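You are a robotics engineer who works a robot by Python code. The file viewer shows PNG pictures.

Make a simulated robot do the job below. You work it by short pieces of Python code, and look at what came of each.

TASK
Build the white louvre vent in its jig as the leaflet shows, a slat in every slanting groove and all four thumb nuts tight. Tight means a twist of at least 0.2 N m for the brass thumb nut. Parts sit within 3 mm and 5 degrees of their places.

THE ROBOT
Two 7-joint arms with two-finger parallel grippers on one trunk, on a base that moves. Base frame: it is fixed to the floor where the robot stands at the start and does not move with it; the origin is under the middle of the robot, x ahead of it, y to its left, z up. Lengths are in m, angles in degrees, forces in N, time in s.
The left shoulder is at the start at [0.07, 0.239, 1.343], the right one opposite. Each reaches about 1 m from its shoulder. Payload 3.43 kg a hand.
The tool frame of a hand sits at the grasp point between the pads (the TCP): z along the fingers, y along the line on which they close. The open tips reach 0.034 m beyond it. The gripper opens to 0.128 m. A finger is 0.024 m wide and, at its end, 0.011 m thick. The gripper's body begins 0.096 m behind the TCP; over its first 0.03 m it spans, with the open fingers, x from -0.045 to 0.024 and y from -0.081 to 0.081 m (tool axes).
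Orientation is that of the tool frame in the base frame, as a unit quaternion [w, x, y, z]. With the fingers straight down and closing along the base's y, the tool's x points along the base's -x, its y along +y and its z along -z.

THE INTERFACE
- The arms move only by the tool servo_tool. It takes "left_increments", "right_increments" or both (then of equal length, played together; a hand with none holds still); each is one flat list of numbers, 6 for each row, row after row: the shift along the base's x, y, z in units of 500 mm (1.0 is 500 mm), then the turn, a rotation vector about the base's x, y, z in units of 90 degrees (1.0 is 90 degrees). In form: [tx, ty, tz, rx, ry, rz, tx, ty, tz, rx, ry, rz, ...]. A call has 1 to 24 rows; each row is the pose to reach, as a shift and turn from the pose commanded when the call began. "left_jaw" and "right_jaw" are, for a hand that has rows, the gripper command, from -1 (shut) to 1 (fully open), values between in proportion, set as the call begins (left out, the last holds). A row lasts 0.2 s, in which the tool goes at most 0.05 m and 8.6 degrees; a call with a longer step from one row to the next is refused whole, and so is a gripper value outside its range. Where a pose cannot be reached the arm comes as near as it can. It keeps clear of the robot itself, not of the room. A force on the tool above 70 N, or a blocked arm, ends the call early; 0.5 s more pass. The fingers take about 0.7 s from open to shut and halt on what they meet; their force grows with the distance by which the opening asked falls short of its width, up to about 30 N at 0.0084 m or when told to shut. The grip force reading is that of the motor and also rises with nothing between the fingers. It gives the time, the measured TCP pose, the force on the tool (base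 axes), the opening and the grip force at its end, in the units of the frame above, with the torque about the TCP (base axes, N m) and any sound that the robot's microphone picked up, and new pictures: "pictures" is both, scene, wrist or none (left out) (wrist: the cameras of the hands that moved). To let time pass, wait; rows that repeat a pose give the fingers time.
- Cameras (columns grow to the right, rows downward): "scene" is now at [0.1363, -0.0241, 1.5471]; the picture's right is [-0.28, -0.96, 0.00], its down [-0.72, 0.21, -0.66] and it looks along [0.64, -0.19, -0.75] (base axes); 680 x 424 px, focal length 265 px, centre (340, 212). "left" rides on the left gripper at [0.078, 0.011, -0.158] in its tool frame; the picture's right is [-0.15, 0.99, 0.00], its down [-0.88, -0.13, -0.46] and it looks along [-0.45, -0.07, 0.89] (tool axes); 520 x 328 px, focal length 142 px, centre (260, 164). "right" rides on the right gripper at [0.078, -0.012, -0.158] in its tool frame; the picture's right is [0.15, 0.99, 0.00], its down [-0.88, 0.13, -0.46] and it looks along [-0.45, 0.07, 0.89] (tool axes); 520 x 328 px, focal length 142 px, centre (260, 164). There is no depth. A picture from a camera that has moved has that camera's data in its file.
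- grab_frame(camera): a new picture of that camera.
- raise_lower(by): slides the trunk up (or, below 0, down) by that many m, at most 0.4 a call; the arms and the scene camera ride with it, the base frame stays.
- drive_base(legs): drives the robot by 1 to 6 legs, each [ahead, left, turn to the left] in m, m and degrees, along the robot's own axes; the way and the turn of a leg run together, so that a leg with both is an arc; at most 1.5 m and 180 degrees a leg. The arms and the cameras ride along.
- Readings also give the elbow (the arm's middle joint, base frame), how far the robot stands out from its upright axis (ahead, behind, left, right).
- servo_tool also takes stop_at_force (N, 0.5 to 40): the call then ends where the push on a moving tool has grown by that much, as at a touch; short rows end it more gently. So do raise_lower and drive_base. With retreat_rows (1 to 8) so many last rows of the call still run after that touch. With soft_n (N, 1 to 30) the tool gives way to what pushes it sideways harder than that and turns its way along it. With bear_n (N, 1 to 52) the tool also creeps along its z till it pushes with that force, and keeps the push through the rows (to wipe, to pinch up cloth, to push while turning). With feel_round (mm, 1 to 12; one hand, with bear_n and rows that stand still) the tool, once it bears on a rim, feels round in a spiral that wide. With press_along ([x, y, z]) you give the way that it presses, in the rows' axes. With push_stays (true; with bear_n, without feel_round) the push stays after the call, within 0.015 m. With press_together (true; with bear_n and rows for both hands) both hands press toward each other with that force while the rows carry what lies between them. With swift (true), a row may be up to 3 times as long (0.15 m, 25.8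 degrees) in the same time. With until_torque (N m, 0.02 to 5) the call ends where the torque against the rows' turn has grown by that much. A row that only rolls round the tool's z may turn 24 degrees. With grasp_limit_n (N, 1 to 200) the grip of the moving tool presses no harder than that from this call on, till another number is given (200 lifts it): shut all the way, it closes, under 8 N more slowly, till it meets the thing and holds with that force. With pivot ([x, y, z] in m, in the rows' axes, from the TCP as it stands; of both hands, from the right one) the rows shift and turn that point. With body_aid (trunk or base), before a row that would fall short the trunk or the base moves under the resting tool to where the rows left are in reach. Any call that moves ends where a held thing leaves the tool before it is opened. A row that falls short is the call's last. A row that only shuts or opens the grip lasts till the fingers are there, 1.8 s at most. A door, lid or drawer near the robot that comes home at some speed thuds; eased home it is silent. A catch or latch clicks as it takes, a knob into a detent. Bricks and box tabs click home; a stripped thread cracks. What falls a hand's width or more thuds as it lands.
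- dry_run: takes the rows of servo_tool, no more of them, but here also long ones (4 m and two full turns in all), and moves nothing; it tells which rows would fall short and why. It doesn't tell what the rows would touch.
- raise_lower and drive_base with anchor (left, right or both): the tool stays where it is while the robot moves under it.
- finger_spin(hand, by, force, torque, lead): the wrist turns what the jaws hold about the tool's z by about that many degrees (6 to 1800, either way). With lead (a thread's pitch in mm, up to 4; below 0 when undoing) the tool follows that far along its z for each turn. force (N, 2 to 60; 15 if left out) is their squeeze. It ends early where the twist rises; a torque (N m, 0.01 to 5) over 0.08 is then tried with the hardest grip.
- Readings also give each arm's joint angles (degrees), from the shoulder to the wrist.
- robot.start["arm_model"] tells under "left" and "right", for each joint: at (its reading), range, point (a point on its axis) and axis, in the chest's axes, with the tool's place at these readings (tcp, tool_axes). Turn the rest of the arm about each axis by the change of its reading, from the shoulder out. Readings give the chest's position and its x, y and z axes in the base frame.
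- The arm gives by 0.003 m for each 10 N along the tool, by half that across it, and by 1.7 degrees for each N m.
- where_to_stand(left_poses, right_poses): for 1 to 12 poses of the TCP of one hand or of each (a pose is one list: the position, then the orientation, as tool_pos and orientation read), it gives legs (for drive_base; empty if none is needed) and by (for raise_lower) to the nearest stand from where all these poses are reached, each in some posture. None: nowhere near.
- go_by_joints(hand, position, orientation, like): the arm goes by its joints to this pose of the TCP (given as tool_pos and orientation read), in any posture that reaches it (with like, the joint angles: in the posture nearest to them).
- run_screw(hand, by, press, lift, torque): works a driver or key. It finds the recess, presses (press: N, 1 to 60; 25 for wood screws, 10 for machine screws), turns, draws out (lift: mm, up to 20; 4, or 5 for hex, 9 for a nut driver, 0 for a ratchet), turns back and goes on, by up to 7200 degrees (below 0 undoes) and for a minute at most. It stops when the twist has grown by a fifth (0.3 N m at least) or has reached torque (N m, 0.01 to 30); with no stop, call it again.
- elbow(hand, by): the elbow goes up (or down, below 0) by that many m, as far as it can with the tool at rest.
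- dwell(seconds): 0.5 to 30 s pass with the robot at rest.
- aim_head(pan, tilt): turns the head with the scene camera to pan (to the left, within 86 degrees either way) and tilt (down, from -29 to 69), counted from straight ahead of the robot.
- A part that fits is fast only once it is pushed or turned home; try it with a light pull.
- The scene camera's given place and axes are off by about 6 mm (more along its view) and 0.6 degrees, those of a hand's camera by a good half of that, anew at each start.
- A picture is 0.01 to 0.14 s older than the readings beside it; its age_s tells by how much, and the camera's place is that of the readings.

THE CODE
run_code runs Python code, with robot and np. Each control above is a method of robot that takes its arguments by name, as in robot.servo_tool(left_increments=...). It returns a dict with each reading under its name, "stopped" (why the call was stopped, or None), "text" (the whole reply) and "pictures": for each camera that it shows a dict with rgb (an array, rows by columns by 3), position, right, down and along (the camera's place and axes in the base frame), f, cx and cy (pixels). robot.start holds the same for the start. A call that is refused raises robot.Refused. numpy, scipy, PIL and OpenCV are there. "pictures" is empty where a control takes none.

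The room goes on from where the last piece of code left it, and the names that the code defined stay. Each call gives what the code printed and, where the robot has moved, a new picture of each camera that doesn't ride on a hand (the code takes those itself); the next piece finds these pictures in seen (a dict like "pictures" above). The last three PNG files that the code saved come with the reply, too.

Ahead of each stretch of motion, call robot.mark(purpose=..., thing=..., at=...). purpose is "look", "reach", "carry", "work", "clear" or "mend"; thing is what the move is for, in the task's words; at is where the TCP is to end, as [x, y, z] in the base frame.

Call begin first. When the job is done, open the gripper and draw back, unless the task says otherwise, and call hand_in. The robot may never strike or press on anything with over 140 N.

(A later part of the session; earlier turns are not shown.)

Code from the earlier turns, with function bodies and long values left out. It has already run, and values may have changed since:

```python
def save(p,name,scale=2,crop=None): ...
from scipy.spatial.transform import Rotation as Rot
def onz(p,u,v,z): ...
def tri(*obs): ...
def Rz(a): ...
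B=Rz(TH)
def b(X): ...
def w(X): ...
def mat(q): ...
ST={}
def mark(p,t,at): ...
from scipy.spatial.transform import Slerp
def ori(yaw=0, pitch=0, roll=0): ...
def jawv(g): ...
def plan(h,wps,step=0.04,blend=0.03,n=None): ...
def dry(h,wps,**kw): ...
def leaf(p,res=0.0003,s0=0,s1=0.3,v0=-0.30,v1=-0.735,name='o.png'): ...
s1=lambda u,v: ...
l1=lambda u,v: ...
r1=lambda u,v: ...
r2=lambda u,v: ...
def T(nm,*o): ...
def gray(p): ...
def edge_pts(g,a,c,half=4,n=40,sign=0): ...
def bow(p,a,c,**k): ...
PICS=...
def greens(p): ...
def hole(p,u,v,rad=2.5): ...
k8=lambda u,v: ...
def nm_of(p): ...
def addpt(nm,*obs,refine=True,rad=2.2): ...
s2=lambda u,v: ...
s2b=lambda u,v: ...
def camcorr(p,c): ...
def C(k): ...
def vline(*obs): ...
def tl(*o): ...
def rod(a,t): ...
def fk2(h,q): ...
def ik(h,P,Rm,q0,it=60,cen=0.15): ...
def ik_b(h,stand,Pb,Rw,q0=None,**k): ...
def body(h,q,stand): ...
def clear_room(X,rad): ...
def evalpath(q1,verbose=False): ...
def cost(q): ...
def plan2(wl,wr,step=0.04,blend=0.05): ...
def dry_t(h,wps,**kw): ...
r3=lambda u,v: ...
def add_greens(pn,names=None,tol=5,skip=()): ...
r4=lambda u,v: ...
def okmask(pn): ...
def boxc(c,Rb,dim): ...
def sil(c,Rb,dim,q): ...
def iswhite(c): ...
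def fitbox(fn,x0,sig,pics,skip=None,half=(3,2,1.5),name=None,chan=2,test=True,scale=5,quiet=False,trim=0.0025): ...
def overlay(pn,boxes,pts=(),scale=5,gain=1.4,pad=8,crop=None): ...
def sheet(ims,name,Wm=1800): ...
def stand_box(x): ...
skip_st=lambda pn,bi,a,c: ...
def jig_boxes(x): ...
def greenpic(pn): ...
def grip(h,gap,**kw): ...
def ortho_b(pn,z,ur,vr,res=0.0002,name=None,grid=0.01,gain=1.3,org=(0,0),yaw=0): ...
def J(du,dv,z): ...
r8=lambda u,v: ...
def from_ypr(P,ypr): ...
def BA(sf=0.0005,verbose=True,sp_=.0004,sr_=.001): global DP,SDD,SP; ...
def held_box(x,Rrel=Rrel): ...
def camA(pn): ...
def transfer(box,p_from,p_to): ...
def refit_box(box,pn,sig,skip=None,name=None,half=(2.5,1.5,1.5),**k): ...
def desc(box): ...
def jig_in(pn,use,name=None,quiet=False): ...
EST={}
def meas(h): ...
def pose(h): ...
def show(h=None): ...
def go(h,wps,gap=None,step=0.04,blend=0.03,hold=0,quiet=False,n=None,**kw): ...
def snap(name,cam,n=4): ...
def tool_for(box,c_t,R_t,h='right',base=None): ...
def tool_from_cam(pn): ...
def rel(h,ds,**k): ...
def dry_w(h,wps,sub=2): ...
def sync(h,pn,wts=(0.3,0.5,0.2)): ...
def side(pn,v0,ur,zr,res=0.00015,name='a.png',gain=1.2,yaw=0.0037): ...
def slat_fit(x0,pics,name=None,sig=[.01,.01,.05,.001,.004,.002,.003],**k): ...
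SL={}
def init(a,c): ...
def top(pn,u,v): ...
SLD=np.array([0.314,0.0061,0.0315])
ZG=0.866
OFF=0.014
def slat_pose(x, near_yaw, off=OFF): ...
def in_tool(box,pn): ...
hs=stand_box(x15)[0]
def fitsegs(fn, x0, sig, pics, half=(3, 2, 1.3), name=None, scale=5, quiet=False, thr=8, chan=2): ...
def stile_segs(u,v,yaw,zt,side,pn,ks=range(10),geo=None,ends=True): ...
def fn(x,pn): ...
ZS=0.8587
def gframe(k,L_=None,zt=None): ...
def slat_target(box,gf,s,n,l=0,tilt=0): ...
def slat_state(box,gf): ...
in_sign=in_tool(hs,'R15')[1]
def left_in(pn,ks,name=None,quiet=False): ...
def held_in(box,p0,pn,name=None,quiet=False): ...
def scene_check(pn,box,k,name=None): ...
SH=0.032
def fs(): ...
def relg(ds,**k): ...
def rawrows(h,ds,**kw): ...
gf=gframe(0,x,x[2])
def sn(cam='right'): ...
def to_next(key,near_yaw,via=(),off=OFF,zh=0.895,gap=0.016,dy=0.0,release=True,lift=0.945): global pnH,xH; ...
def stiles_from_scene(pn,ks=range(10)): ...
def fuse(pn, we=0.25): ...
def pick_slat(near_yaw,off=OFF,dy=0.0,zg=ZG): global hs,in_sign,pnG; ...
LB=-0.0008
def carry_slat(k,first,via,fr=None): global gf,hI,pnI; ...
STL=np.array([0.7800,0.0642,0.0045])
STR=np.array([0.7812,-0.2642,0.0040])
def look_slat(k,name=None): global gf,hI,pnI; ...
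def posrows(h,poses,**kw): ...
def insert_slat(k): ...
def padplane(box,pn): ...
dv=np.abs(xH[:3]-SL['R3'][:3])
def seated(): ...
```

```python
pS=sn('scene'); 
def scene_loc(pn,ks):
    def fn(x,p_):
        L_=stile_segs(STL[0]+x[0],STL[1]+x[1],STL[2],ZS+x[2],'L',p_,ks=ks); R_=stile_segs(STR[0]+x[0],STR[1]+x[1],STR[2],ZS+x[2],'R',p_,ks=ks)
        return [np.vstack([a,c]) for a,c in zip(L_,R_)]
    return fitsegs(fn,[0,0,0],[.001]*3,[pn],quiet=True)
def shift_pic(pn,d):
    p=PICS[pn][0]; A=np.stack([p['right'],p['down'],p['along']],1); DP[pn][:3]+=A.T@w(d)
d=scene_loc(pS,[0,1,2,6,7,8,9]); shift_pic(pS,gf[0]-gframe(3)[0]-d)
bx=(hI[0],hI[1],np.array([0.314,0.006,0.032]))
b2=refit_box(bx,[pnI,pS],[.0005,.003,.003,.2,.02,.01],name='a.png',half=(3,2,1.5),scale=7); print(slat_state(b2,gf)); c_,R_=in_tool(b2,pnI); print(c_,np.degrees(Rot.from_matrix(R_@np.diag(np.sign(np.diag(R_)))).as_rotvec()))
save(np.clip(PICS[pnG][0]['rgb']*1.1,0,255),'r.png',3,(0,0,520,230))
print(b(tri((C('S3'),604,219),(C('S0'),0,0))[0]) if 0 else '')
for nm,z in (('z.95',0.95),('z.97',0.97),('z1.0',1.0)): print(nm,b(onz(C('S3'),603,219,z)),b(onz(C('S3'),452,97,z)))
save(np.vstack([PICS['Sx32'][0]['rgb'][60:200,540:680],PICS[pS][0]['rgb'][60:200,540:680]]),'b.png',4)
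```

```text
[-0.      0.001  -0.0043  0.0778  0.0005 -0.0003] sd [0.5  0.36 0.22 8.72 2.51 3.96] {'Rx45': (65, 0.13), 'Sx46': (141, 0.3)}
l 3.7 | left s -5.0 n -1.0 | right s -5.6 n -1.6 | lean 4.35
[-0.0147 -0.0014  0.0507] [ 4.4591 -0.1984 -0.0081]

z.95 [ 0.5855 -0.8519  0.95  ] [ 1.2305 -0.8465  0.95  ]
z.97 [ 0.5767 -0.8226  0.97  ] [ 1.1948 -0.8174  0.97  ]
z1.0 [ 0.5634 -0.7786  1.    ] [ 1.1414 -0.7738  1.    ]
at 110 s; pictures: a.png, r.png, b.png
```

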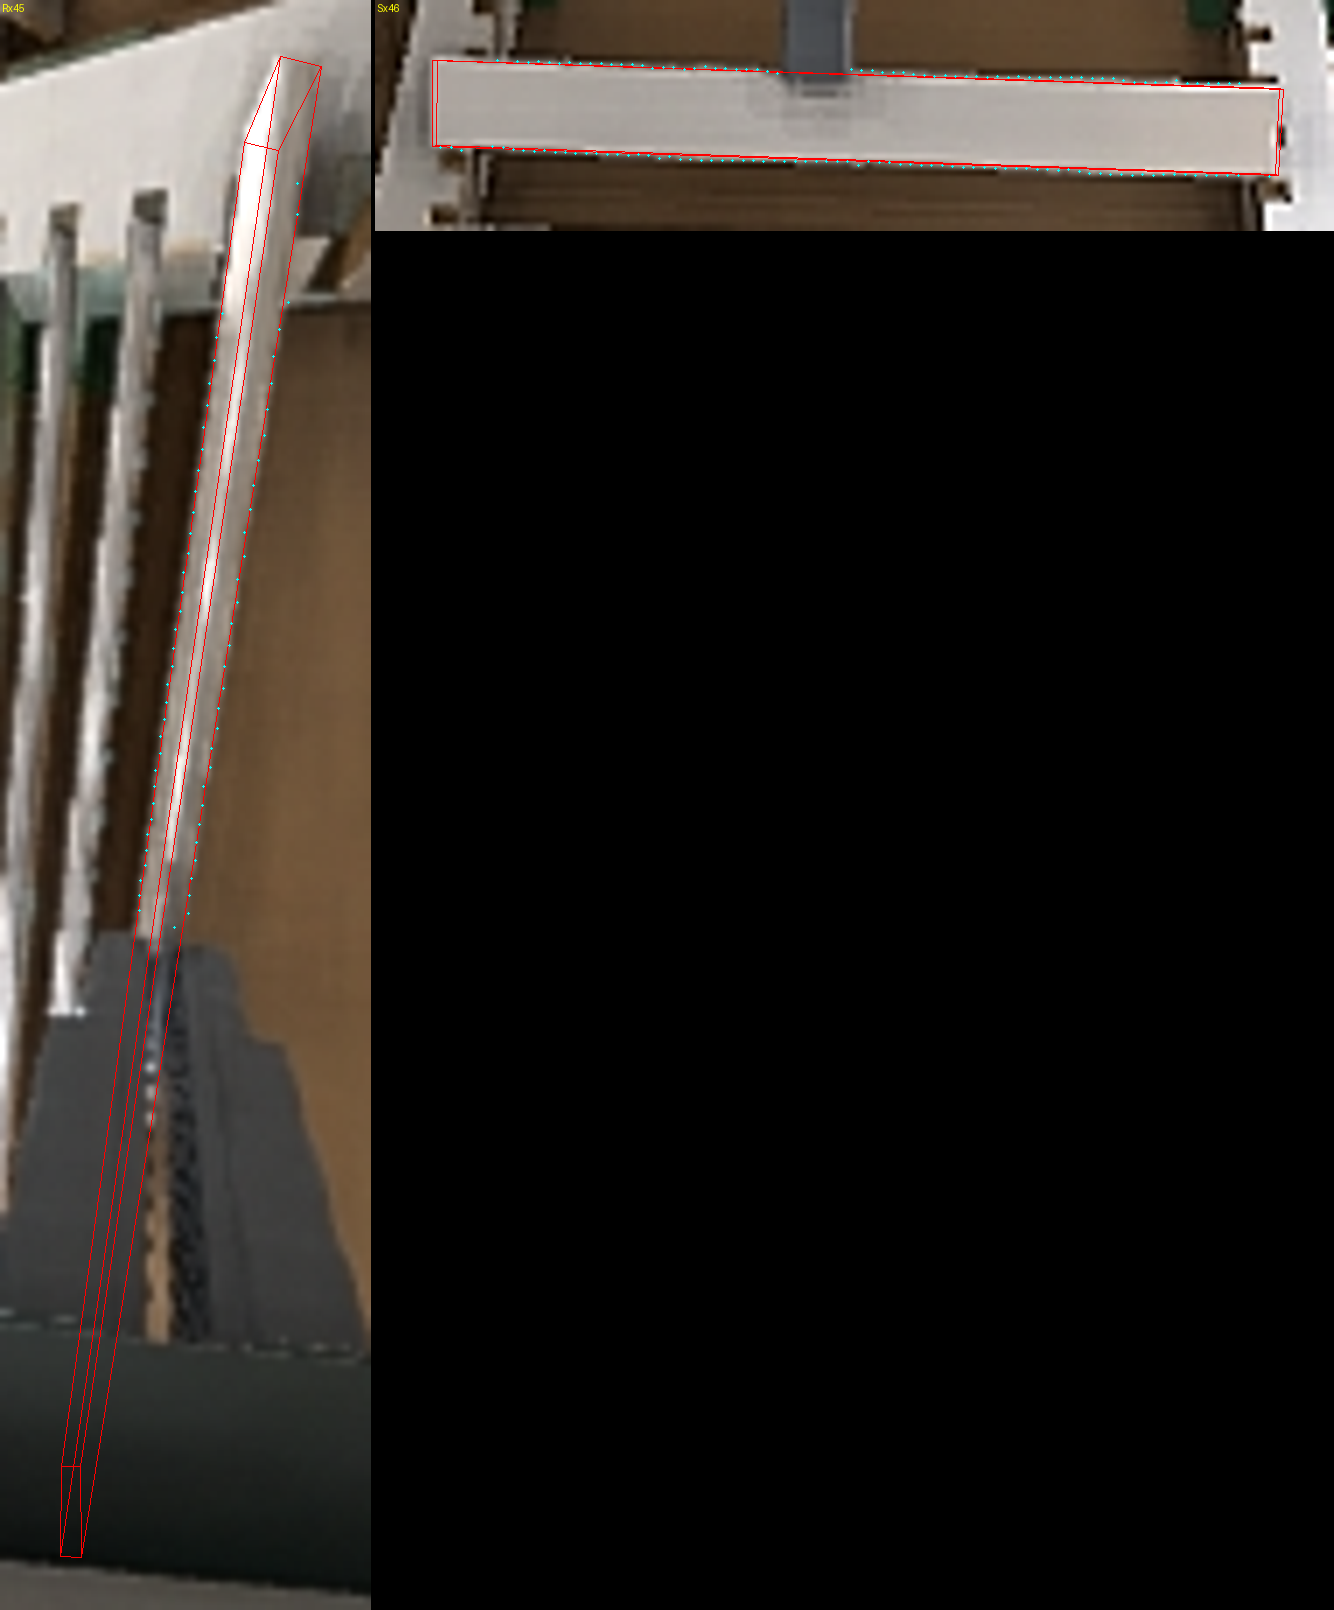

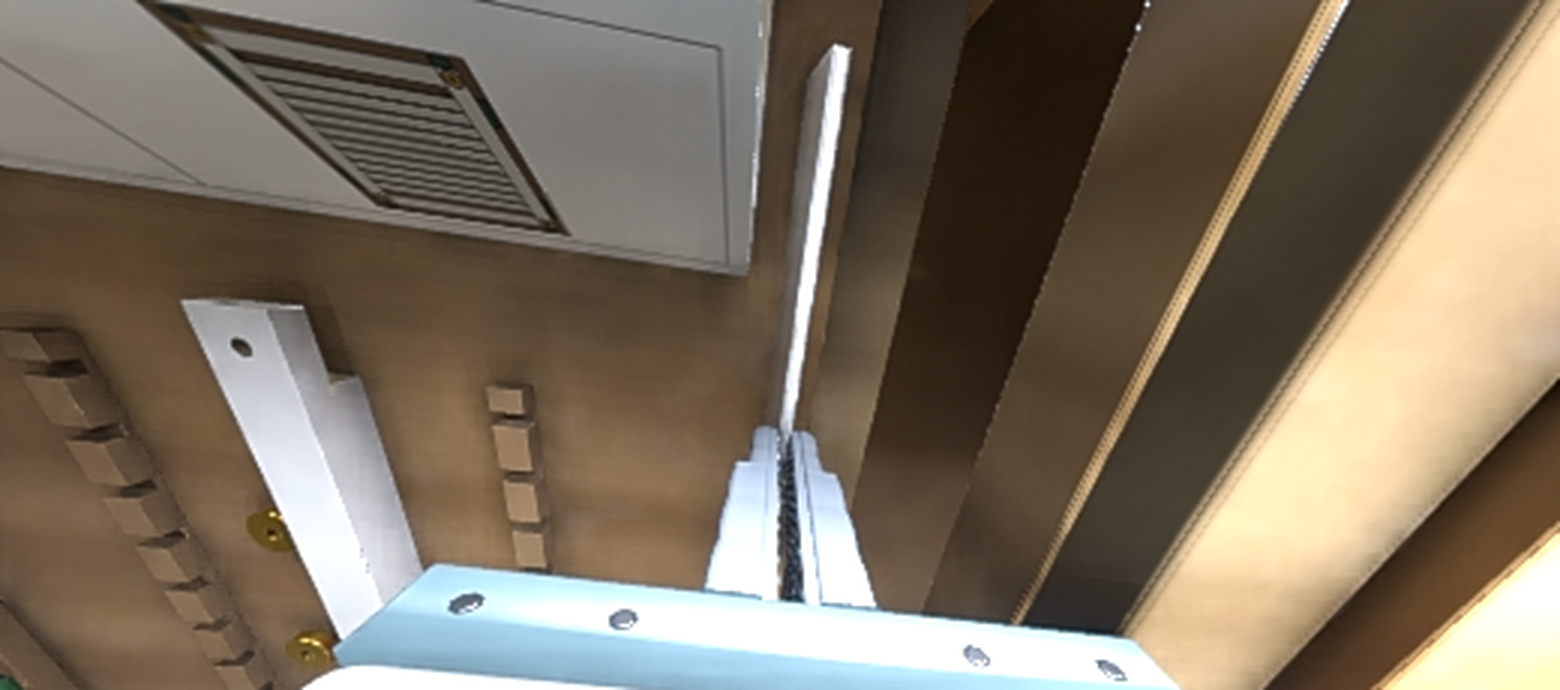

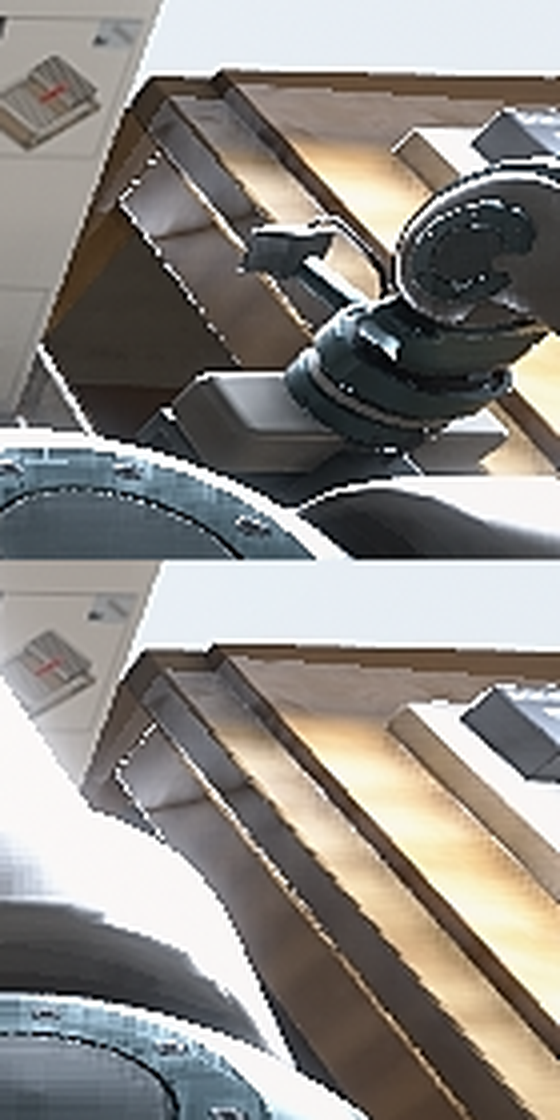

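```python
hI=(b2[0],b2[1],hI[2]); EST['right']=tool_from_cam(pnI)
seq=[(-6.5,1.0,2.5,-0.3),(-6,2,1.0,-0.7),(-4,1.6,1.0,-0.9),(-2,0.6,0.9,-0.9),(-2,0.6,0.2,-0.9),(-2,0.5,-0.3,-0.9),(-0.5,0,-0.3,-0.5),(1,-0.5,-0.3,0),(2,-0.7,-0.3,0),(5,-0.6,-0.2,0),(10,-0.4,0,0),(15,-0.3,0,0),(20,-0.2,0,0),(25,-0.2,0,0),(30,-0.2,0,0),(34.5,-0.2,0,0),(37.5,-0.2,0,0),(39.0,-0.2,0,0),(39.0,-0.2,0,0),(39.0,-0.2,0,0)]
poses=[slat_target(hI,gf,s/1000,n/1000,LB+l/1000,t) for s,n,l,t in seq]
# spread the 4 degree turn over the first rows
P0,R0_=pose('right'); sl=Slerp([0,1],Rot.from_matrix([R0_,poses[0][1]])); poses=[((b(P0)+poses[0][0])/2,sl(0.5).as_matrix())]+poses
mark('work','slat',poses[-1][0]); r_=posrows('right',poses,stop_at_force=6)
pnI=sn(); pS=sn('scene'); save(np.clip(PICS[pS][0]['rgb']*1.3,0,255),'b.png',8,(250,140,430,275)); save(np.clip(PICS[pnI][0]['rgb']*1.2,0,255),'r.png',6,(200,0,400,170)); fs()
```

```text
right uvz [ 0.7762 -0.0891  0.881 ] d_est [ 3.1 -1.7  0.9] ypr [-89.88  40.77  -0.04] dR [-0.1   0.23  0.02] F [0.2 1.1 0.6] M [-0.02  0.03 -0.02] gap 0.0049 gf 30.1 q [66, 66, -84, 105, -63, 84, -13] elb [ 0.86 -0.42  1.15]
["stopped in row 21 (right hand): the force on the tool changed by as much as was asked; the commanded pose now lies on the row's line, as far along as the tool got"]
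F l,s,n [ 1.1 -0.5  0.3] M l,s,n [0.03 0.03 0.  ]
at 115 s; pictures: scene, b.png, r.png
```

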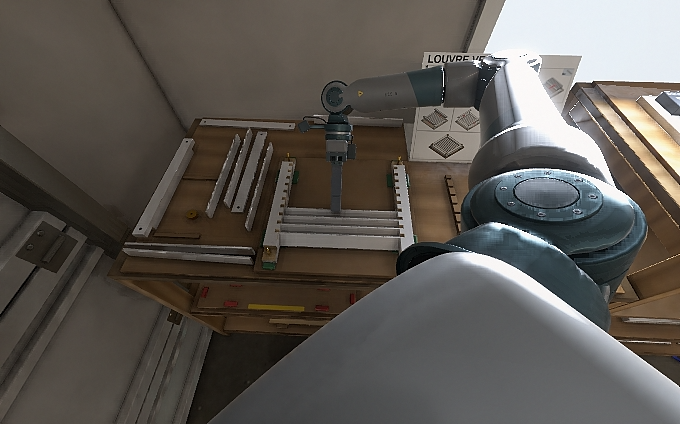

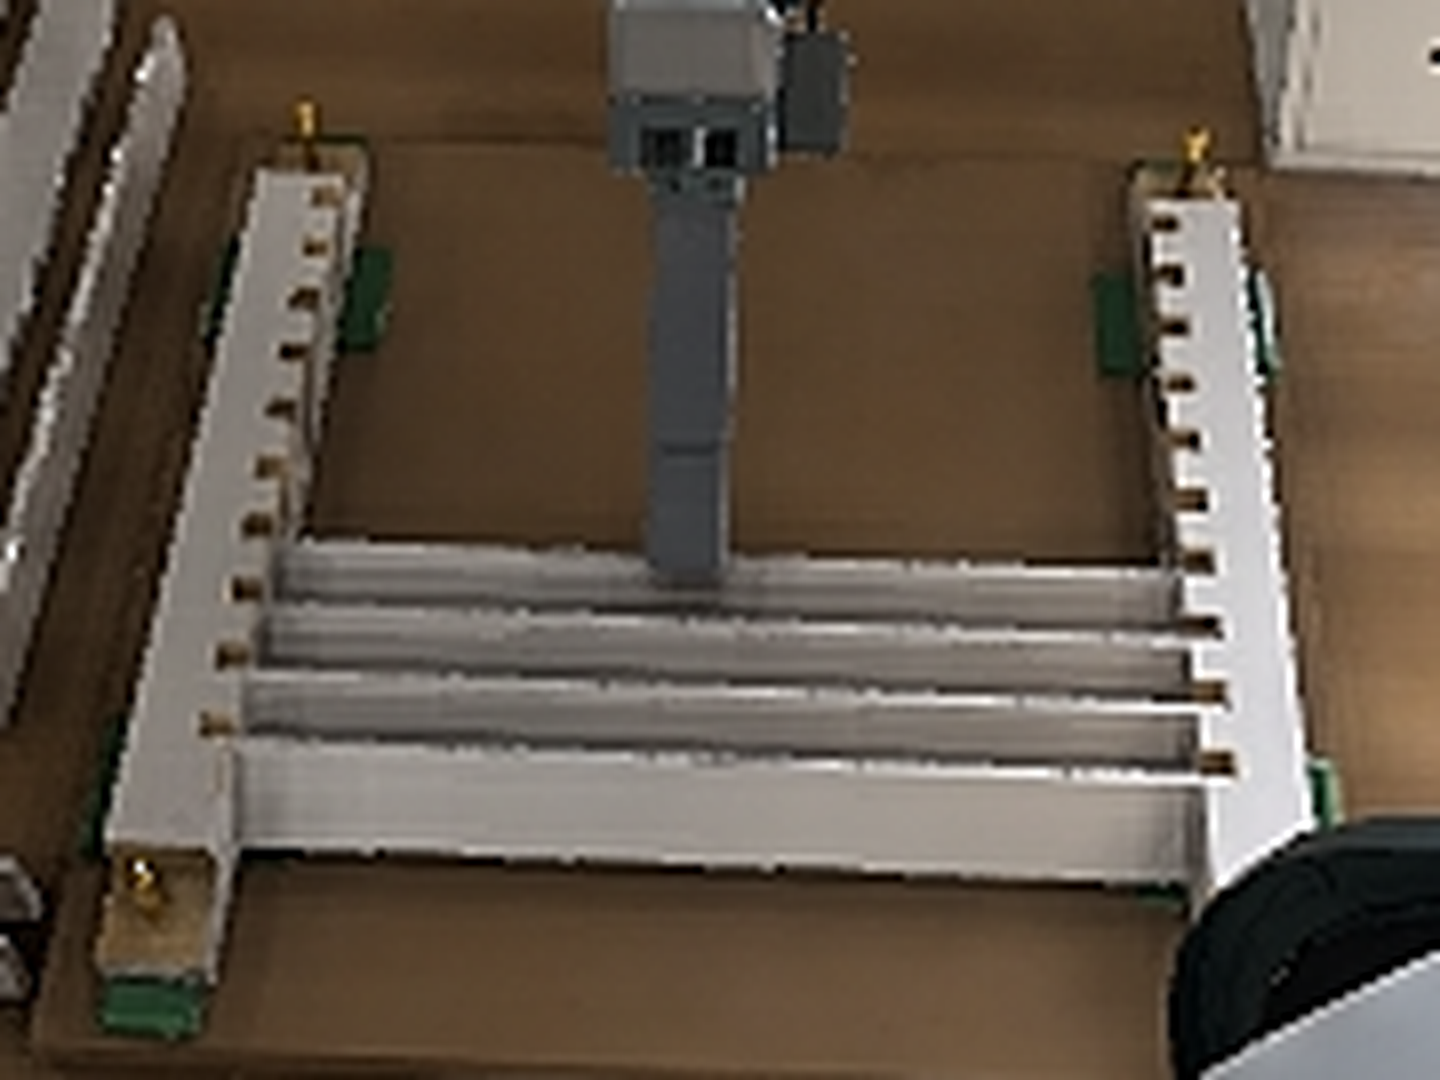

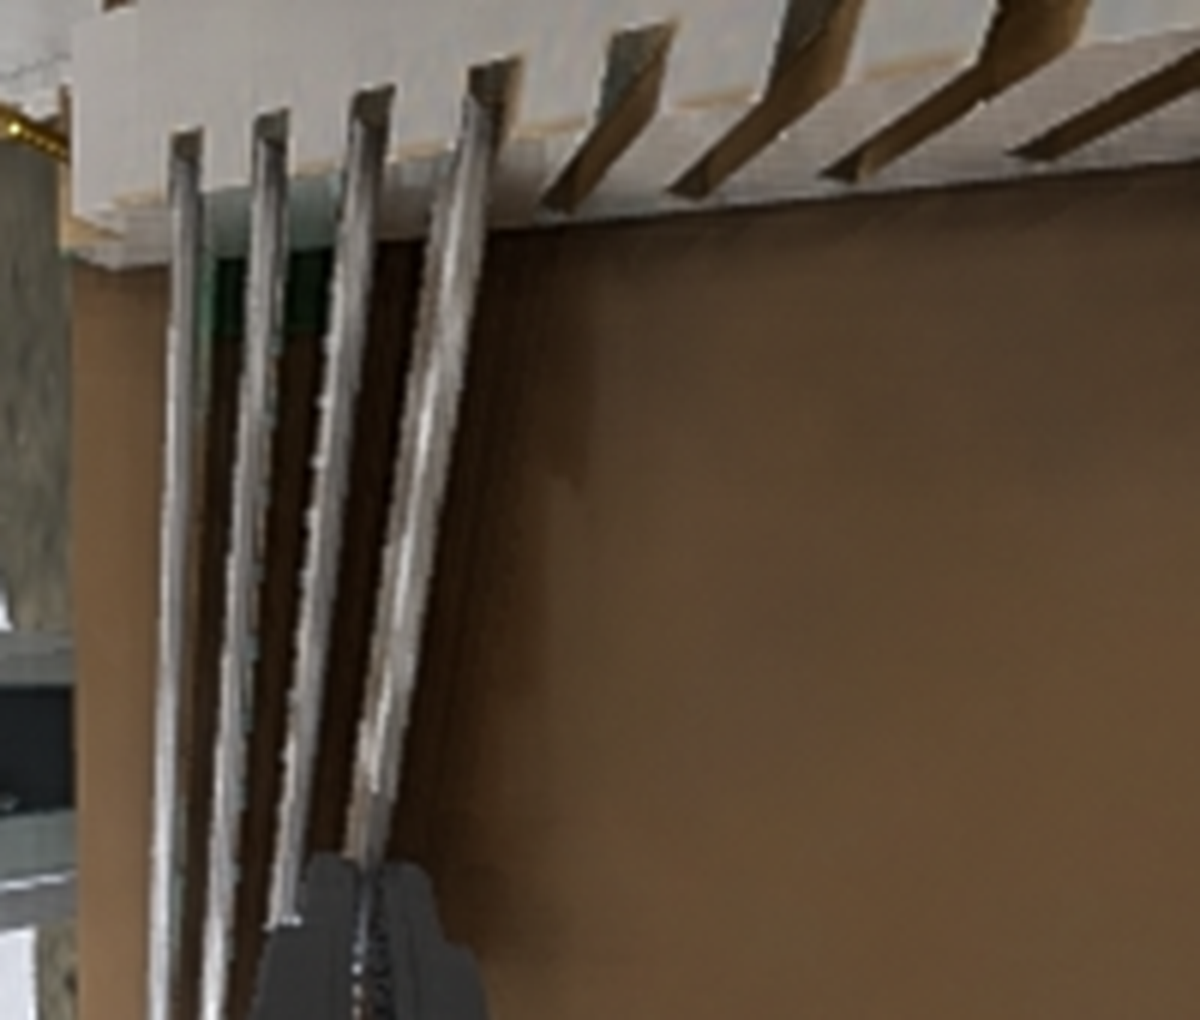

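```python
PITCH=0.0
def slat_pose(x,near_yaw,off=OFF):
    y=np.degrees(x[2]); y=y+180*np.round((near_yaw-y)/180); Rm=ori(y); xt=b(Rm[:,0]); c=x[:2]+off*xt[:2]
    if PITCH:
        Rm=Rot.from_rotvec(Rm[:,0]*np.radians(-PITCH)*np.sign(xt[1])).as_matrix()@Rm; c=c-0.028*b(Rm[:,2])[:2]
    return c,Rm
def pick_slat(near_yaw,off=OFF,dy=0.0,zg=ZG,dy_after=None):
    global pnG,hs,in_sign
    EST['right']=tool_from_cam(pnH); c,Rm=slat_pose(xH,near_yaw,off); c=c+(0.0004+dy)*b(Rm[:,1])[:2]; P=b(pose('right')[0]); zt_=b(Rm[:,2]); g=np.array([*c,zg])
    mark('reach','slat',g)
    r_=go('right',[(g-zt_*(P[2]-0.008-zg),Rm),(g,None)],step=0.006,blend=0.004,quiet=True,stop_at_force=3)
    if r_['stopped'] or np.linalg.norm(ST['right_contact_force'])>3: show('right'); return False
    grip('right',0); show('right'); pnG=sn(); EST['right']=fuse(pnG)
    P,Rm=pose('right'); Rt=B.T@Rm; zc=(b(P)[2]-off*Rt[2,0]-(0.8112+0.01575))/-Rt[2,2]
    lev=Rot.from_rotvec([0,np.arcsin(Rt[2,0])*np.sign(-Rt[2,2])*-1,0]).as_matrix()
    if abs((Rt@lev)[2,0])>abs(Rt[2,0]): lev=lev.T
    bx=(b(P)+Rt@[-off,-0.0003,zc],Rt@lev@np.diag([1.,-1,-1]),SLD.copy())
    hs=refit_box(bx,pnG,[.003,.0005,.0001,.001,.0001,.003],half=(4,2,1.5)); c_,in_sign=in_tool(hs,pnG); print('in tool',c_,np.round(np.degrees(Rot.from_matrix(in_sign@np.diag(np.sign(np.diag(in_sign))).T).as_rotvec()),2))
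    sheet([overlay(pnG,[hs],scale=5,gain=1.1,crop=(220,0,330,170))],'c.png')
    return ST['right_finger_gap']>0.003
PITCH=6.0
c,Rm=slat_pose(SL['B'],-90); print(c,b(Rm[:,2]),b(Rm[:,0]))
EST['right']=fuse(pnI,0)
to_next('B',-90,via=[[1.0,-0.11,0.95]],gap=0.02,dy=0.003*np.sign(-b(Rm[:,1])[0]))
```

```text
[ 1.1597 -0.1278] [ 0.1045 -0.0027 -0.9945] [ 0.0254  0.9997 -0.    ]
right uvz [ 1.1555 -0.1289  0.896 ] d_est [-1.2 -1.1  1. ] ypr [-91.23  -6.18  -0.2 ] dR [-0.07 -0.18  0.24] F [-0.2  0.6  0.4] M [-0.01 -0.02  0.03] gap 0.0198 gf 0.0 q [77, 60, -82, 64, -99, 79, -39] elb [ 0.88 -0.36  1.18]
[ 1.163  -0.1417  1.5451  0.8112  0.314   0.0061  0.0315] sd [0.19 0.26 1.78 0.1  0.1  0.09 0.1 ] {'Rx49': (118, 0.12)}
moved by [ 0.7  0.2 -0. ]
at 119 s; pictures: scene, a.png
```

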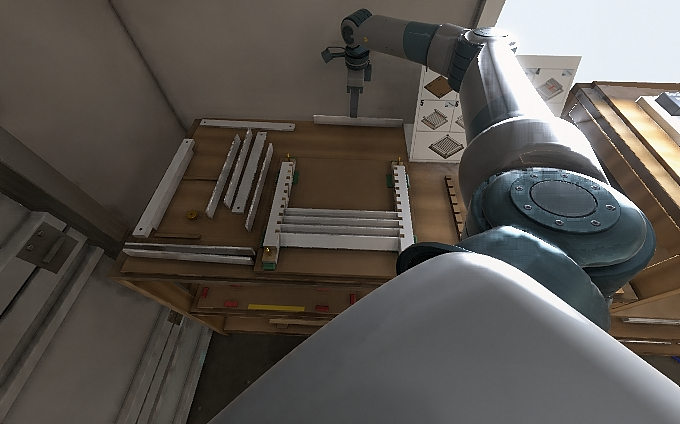

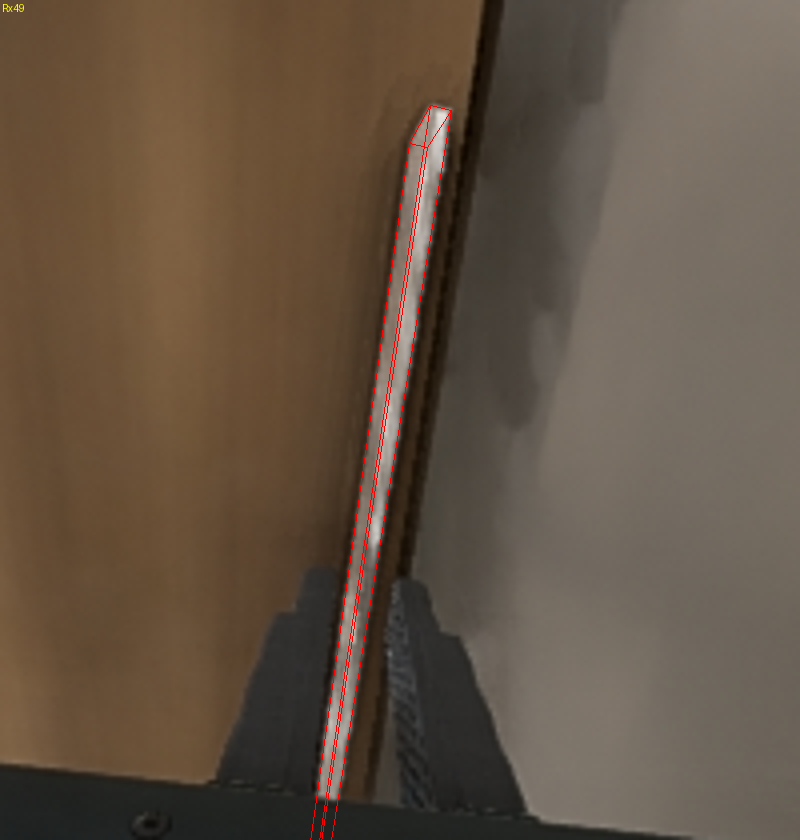

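```python
ok=pick_slat(-90,dy=-0.002,zg=0.8655); PITCH=0.0
if ok: carry_slat(4,[-0.02,0,0.075],[])
```

```text
right uvz [ 1.1586 -0.1276  0.864 ] d_est [-0.3  0.  -1.5] ypr [-91.8   -6.09  -0.16] dR [ 0.03 -0.1  -0.32] F [-0.5 -1.1  1.6] M [-0.06 -0.04  0.01] gap 0.0046 gf 30.0 q [74, 58, -82, 61, -99, 76, -40] elb [ 0.88 -0.35  1.16]
[-0.0003  0.     -0.     -0.0002  0.     -0.001 ] sd [0.19 0.23 0.1  0.99 0.1  1.81] {'Rx50': (85, 0.21)}
in tool [-0.0143 -0.0003  0.0373] [-0.01 -0.03  0.06]
right uvz [ 0.8255 -0.0875  0.9066] d_est [-0.4 -1.6 -0.2] ypr [-89.67  45.08   0.06] dR [0.23 0.07 0.01] F [-0.3 -0.3 -0.9] M [-0.02 -0.02  0.  ] gap 0.0046 gf 29.8 q [67, 64, -81, 93, -58, 93, -19] elb [ 0.87 -0.4   1.15]
[0.7789 0.0631 0.8591 0.0057] sd [0.07 0.09 0.16 0.66] {'Rx51': (240, 0.12)}
l -0.8 | left s -11.7 n 3.9 | right s -11.1 n 3.1 | lean 0.08
F l,s,n [-0.3  0.8 -0.4] M l,s,n [-0.02  0.01  0.01]
at 124 s; pictures: scene, c.png, a.png
```

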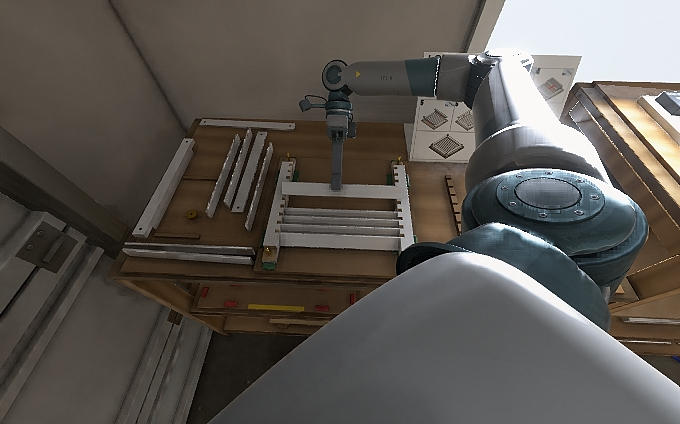

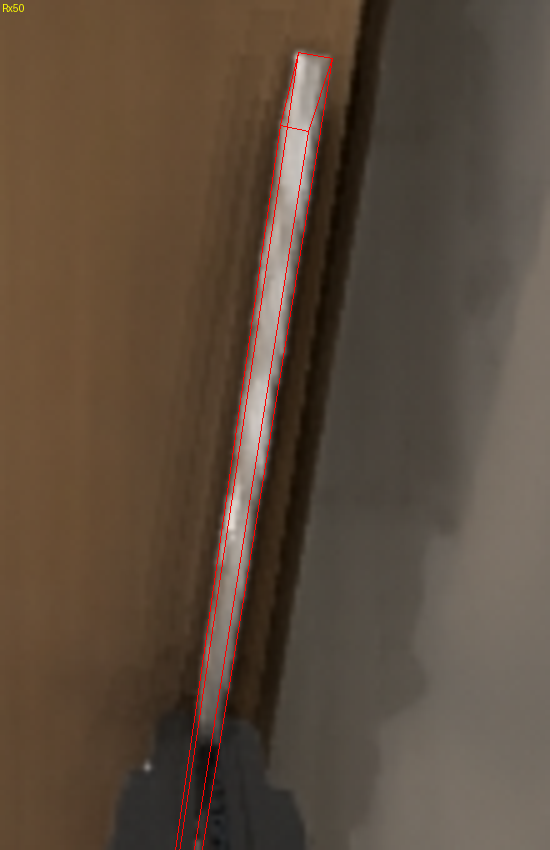

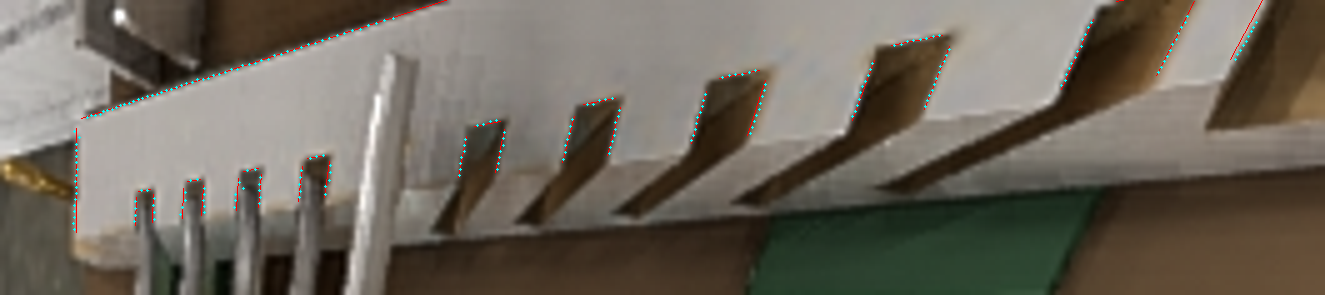

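```python
r_=insert_slat(4)
if seated():
    EST['right']=fuse(pnI,0)
    to_next('L1',180,via=[[0.85,-0.02,0.94]])
```

```text
right uvz [ 0.7927 -0.0874  0.8709] d_est [0.8 0.1 2.1] ypr [-89.54  45.14  -0.26] dR [-0.04  0.14  0.11] F [1.8 0.4 5.2] M [-0.16  0.06  0.1 ] gap 0.0046 gf 29.8 q [64, 64, -84, 97, -60, 87, -19] elb [ 0.86 -0.4   1.13]
[0.7774 0.0641 0.8599 0.0044] sd [0.28 0.21 0.25 1.38] {'Rx52': (92, 0.11)}
l -0.7 | left s 37.6 n -0.3 | right s 37.3 n -0.9 | lean 0.14
F l,s,n [ 0.4 -4.9  2.4] M l,s,n [0.06 0.04 0.18]
right uvz [0.8724 0.1398 0.8927] d_est [-1.9  0.5 -2.3] ypr [179.73  -0.14  -0.45] dR [-0.45 -0.14  0.08] F [ 0.9 -0.6 -0.1] M [-0.02 -0.01  0.03] gap 0.016 gf 0.1 q [84, 38, -95, 91, -95, 82, 99] elb [ 0.89 -0.2   1.18]
[ 0.8607  0.1398 -0.0047  0.8112  0.314   0.0061  0.0315] sd [0.31 0.19 1.77 0.1  0.1  0.09 0.1 ] {'Rx54': (115, 0.12)}
moved by [0.4 0.4 0.1]
at 134 s; pictures: scene, b.png, a.png
```

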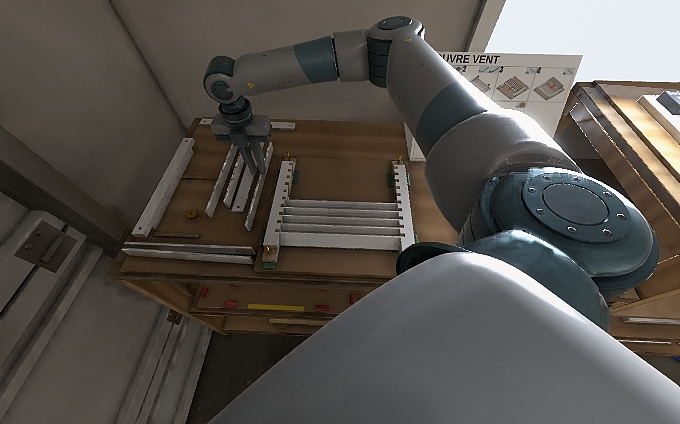

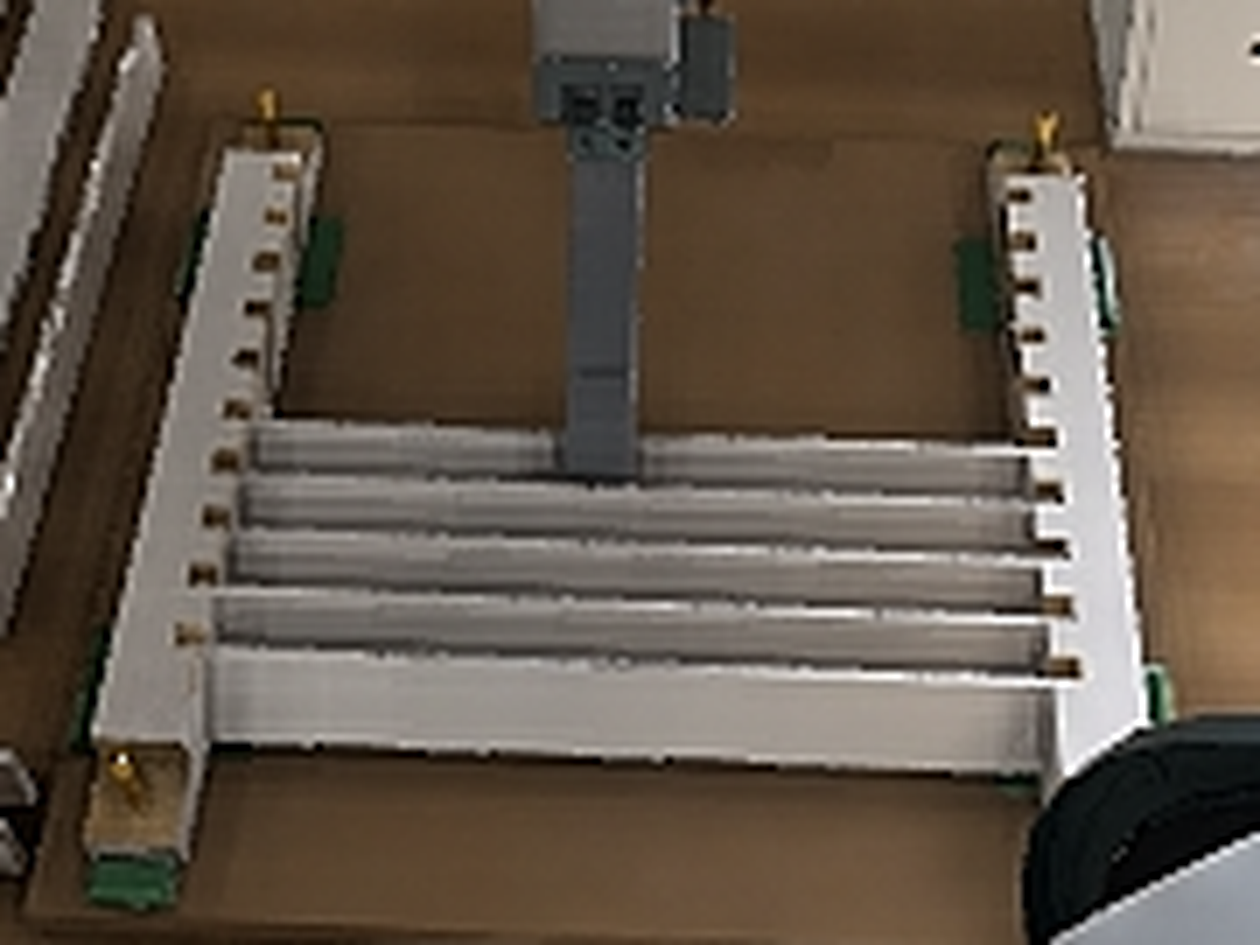

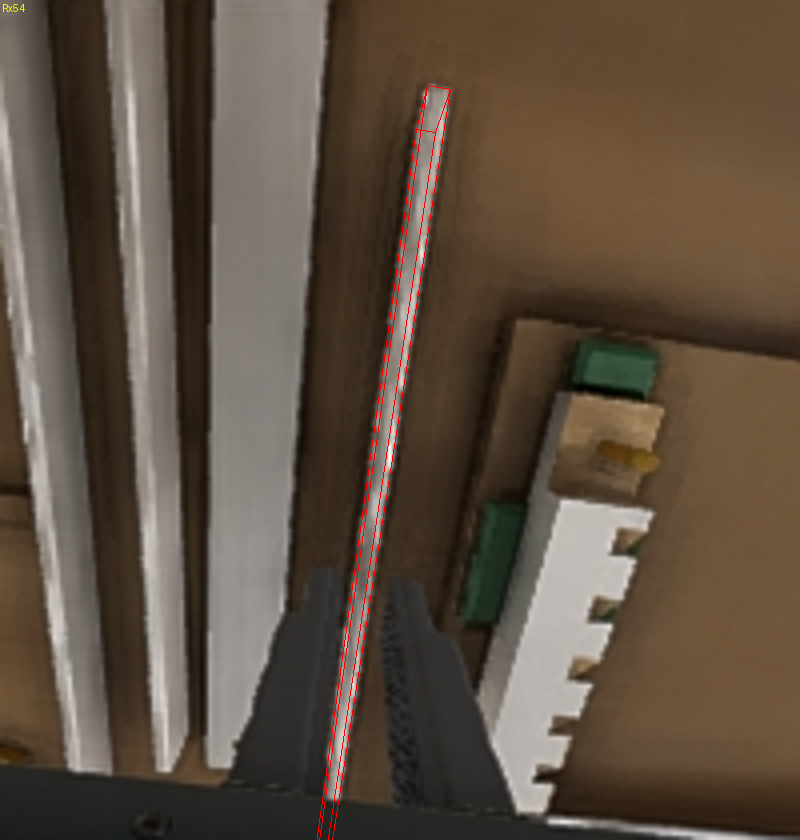

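```python
def level_interp(Ra,Rb_,t):
    # keeps the tool's x level: yaw about the vertical, lean about the tool's x
    xa,xb=Ra[:,0],Rb_[:,0]; dy=np.arctan2(np.cross(xa,xb)[2],xa[:2]@xb[:2]); rest=Rot.from_matrix(Ra.T@Rz(-dy)@Rb_).as_rotvec()
    return Rz(dy*t)@Ra@Rot.from_rotvec(rest*t).as_matrix()
def carry_slat(k,first,via=(),top=0.025):
    global gf,pnI,hI
    gf=gframe(k); pt=slat_target(hs,gf,-0.011,0.004,LB+0.0005); P,Rm=pose('right'); P=b(P)
    pts=[P+np.array(first)]+[np.array(v,float) for v in via]+[pt[0]+[0.010,0,top]]; d=np.cumsum([0]+[np.linalg.norm(pts[i+1]-pts[i]) for i in range(len(pts)-1)]); d/=d[-1]; pts=np.array(pts)
    wps=[(P+[0,0,0.045],None)]+[(np.array([np.interp(t,d,pts[:,j]) for j in range(3)]),level_interp(Rm,pt[1],t)) for t in np.linspace(0,1,5)]+[pt]
    t_=dry_w('right',wps)
    if 'every row' not in t_: print(t_); return
    mark('carry','slat',slat_target(hs,gf,0.0375,0)[0]); go('right',wps,blend=0.025,step=0.045)
    look_slat(k,'a.png')
if pick_slat(180): carry_slat(5,[0,-0.01,0.088],top=0.035)
```

```text
right uvz [0.8769 0.1383 0.8666] d_est [ 2.1 -1.1  0.6] ypr [179.73   0.01   0.11] dR [0.11 0.01 0.  ] F [ 0.1 -0.8 -0.9] M [-0.    0.01  0.02] gap 0.0049 gf 30.6 q [82, 38, -95, 90, -97, 80, 98] elb [ 0.88 -0.2   1.17]
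[-0.0007 -0.0001  0.      0.0001 -0.      0.0009] sd [0.18 0.22 0.1  0.99 0.1  1.79] {'Rx55': (86, 0.11)}
in tool [-0.0147 -0.0002  0.0395] [ 0.01  0.01 -0.05]
right uvz [ 0.852  -0.0862  0.9074] d_est [-0.3 -0.9 -1. ] ypr [-89.66  45.13  -0.38] dR [-0.1   0.14  0.06] F [-0.  1.  0.] M [ 0.   -0.02  0.01] gap 0.0049 gf 30.5 q [70, 62, -84, 87, -57, 95, -23] elb [ 0.87 -0.38  1.15]
[0.7786 0.0642 0.8608 0.0053] sd [0.1  0.1  0.18 0.63] {'Rx56': (241, 0.11)}
l -0.1 | left s -10.2 n 1.5 | right s -11.0 n 2.1 | lean 0.13
F l,s,n [1. 0. 0.] M l,s,n [-0.02 -0.01  0.01]
at 140 s; pictures: scene, c.png, a.png
```

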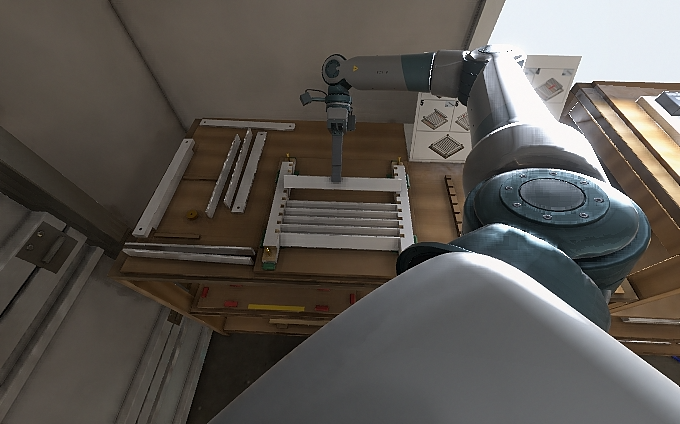

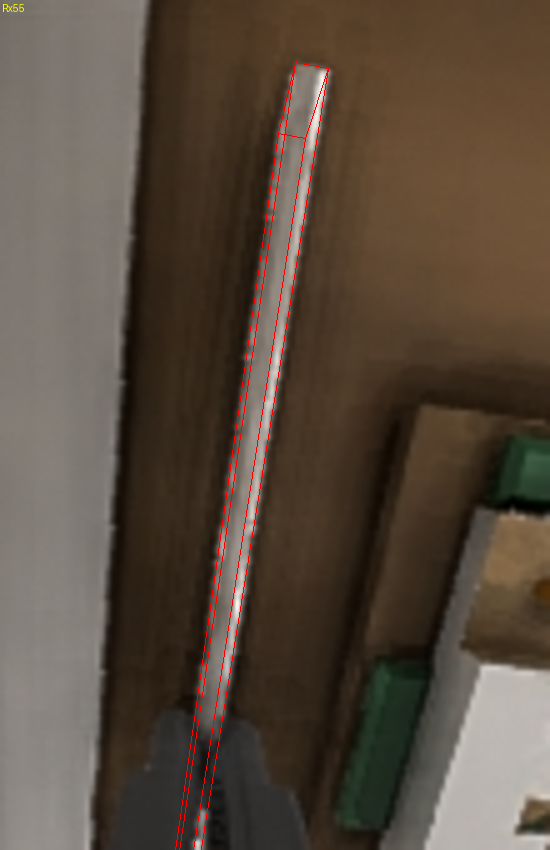

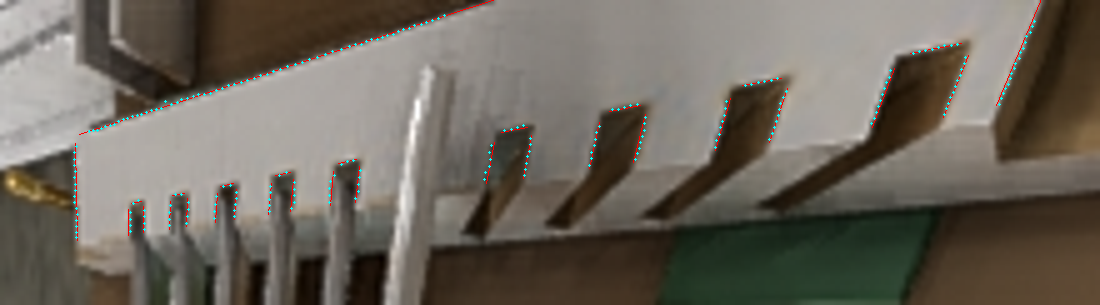

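```python
r_=insert_slat(5)
if seated():
    EST['right']=fuse(pnI,0)
    to_next('L2',180,via=[[0.89,0.0,0.945]])
```

```text
right uvz [ 0.8199 -0.0863  0.8724] d_est [ 1.6 -0.5  0.5] ypr [-89.66  45.13  -0.38] dR [-0.18  0.13  0.02] F [ 3.2 -1.8  2.8] M [ 0.16  0.02 -0.03] gap 0.0049 gf 30.3 q [66, 63, -84, 92, -59, 90, -22] elb [ 0.87 -0.39  1.14]
[0.7792 0.063  0.8598 0.0047] sd [0.21 0.17 0.21 1.28] {'Rx57': (118, 0.1)}
l -0.6 | left s 37.3 n -0.6 | right s 36.9 n -0.0 | lean 0.12
F l,s,n [-1.9 -4.3 -0.3] M l,s,n [ 0.02 -0.09 -0.13]
right uvz [0.9405 0.2206 0.8936] d_est [-4.5 -0.6 -1.4] ypr [-178.43   -0.02   -0.23] dR [-0.23 -0.02  0.09] F [-0.8 -0.2  0.2] M [0.01 0.   0.  ] gap 0.0162 gf 0.1 q [85, 25, -96, 62, -90, 81, 80] elb [ 0.86 -0.11  1.19]
[0.9323 0.2225 0.0271 0.8112 0.314  0.0061 0.0315] sd [0.31 0.17 1.68 0.1  0.1  0.09 0.1 ] {'Rx59': (120, 0.11)}
moved by [1.3 1.7 0.1]
at 149 s; pictures: scene, b.png, a.png
```

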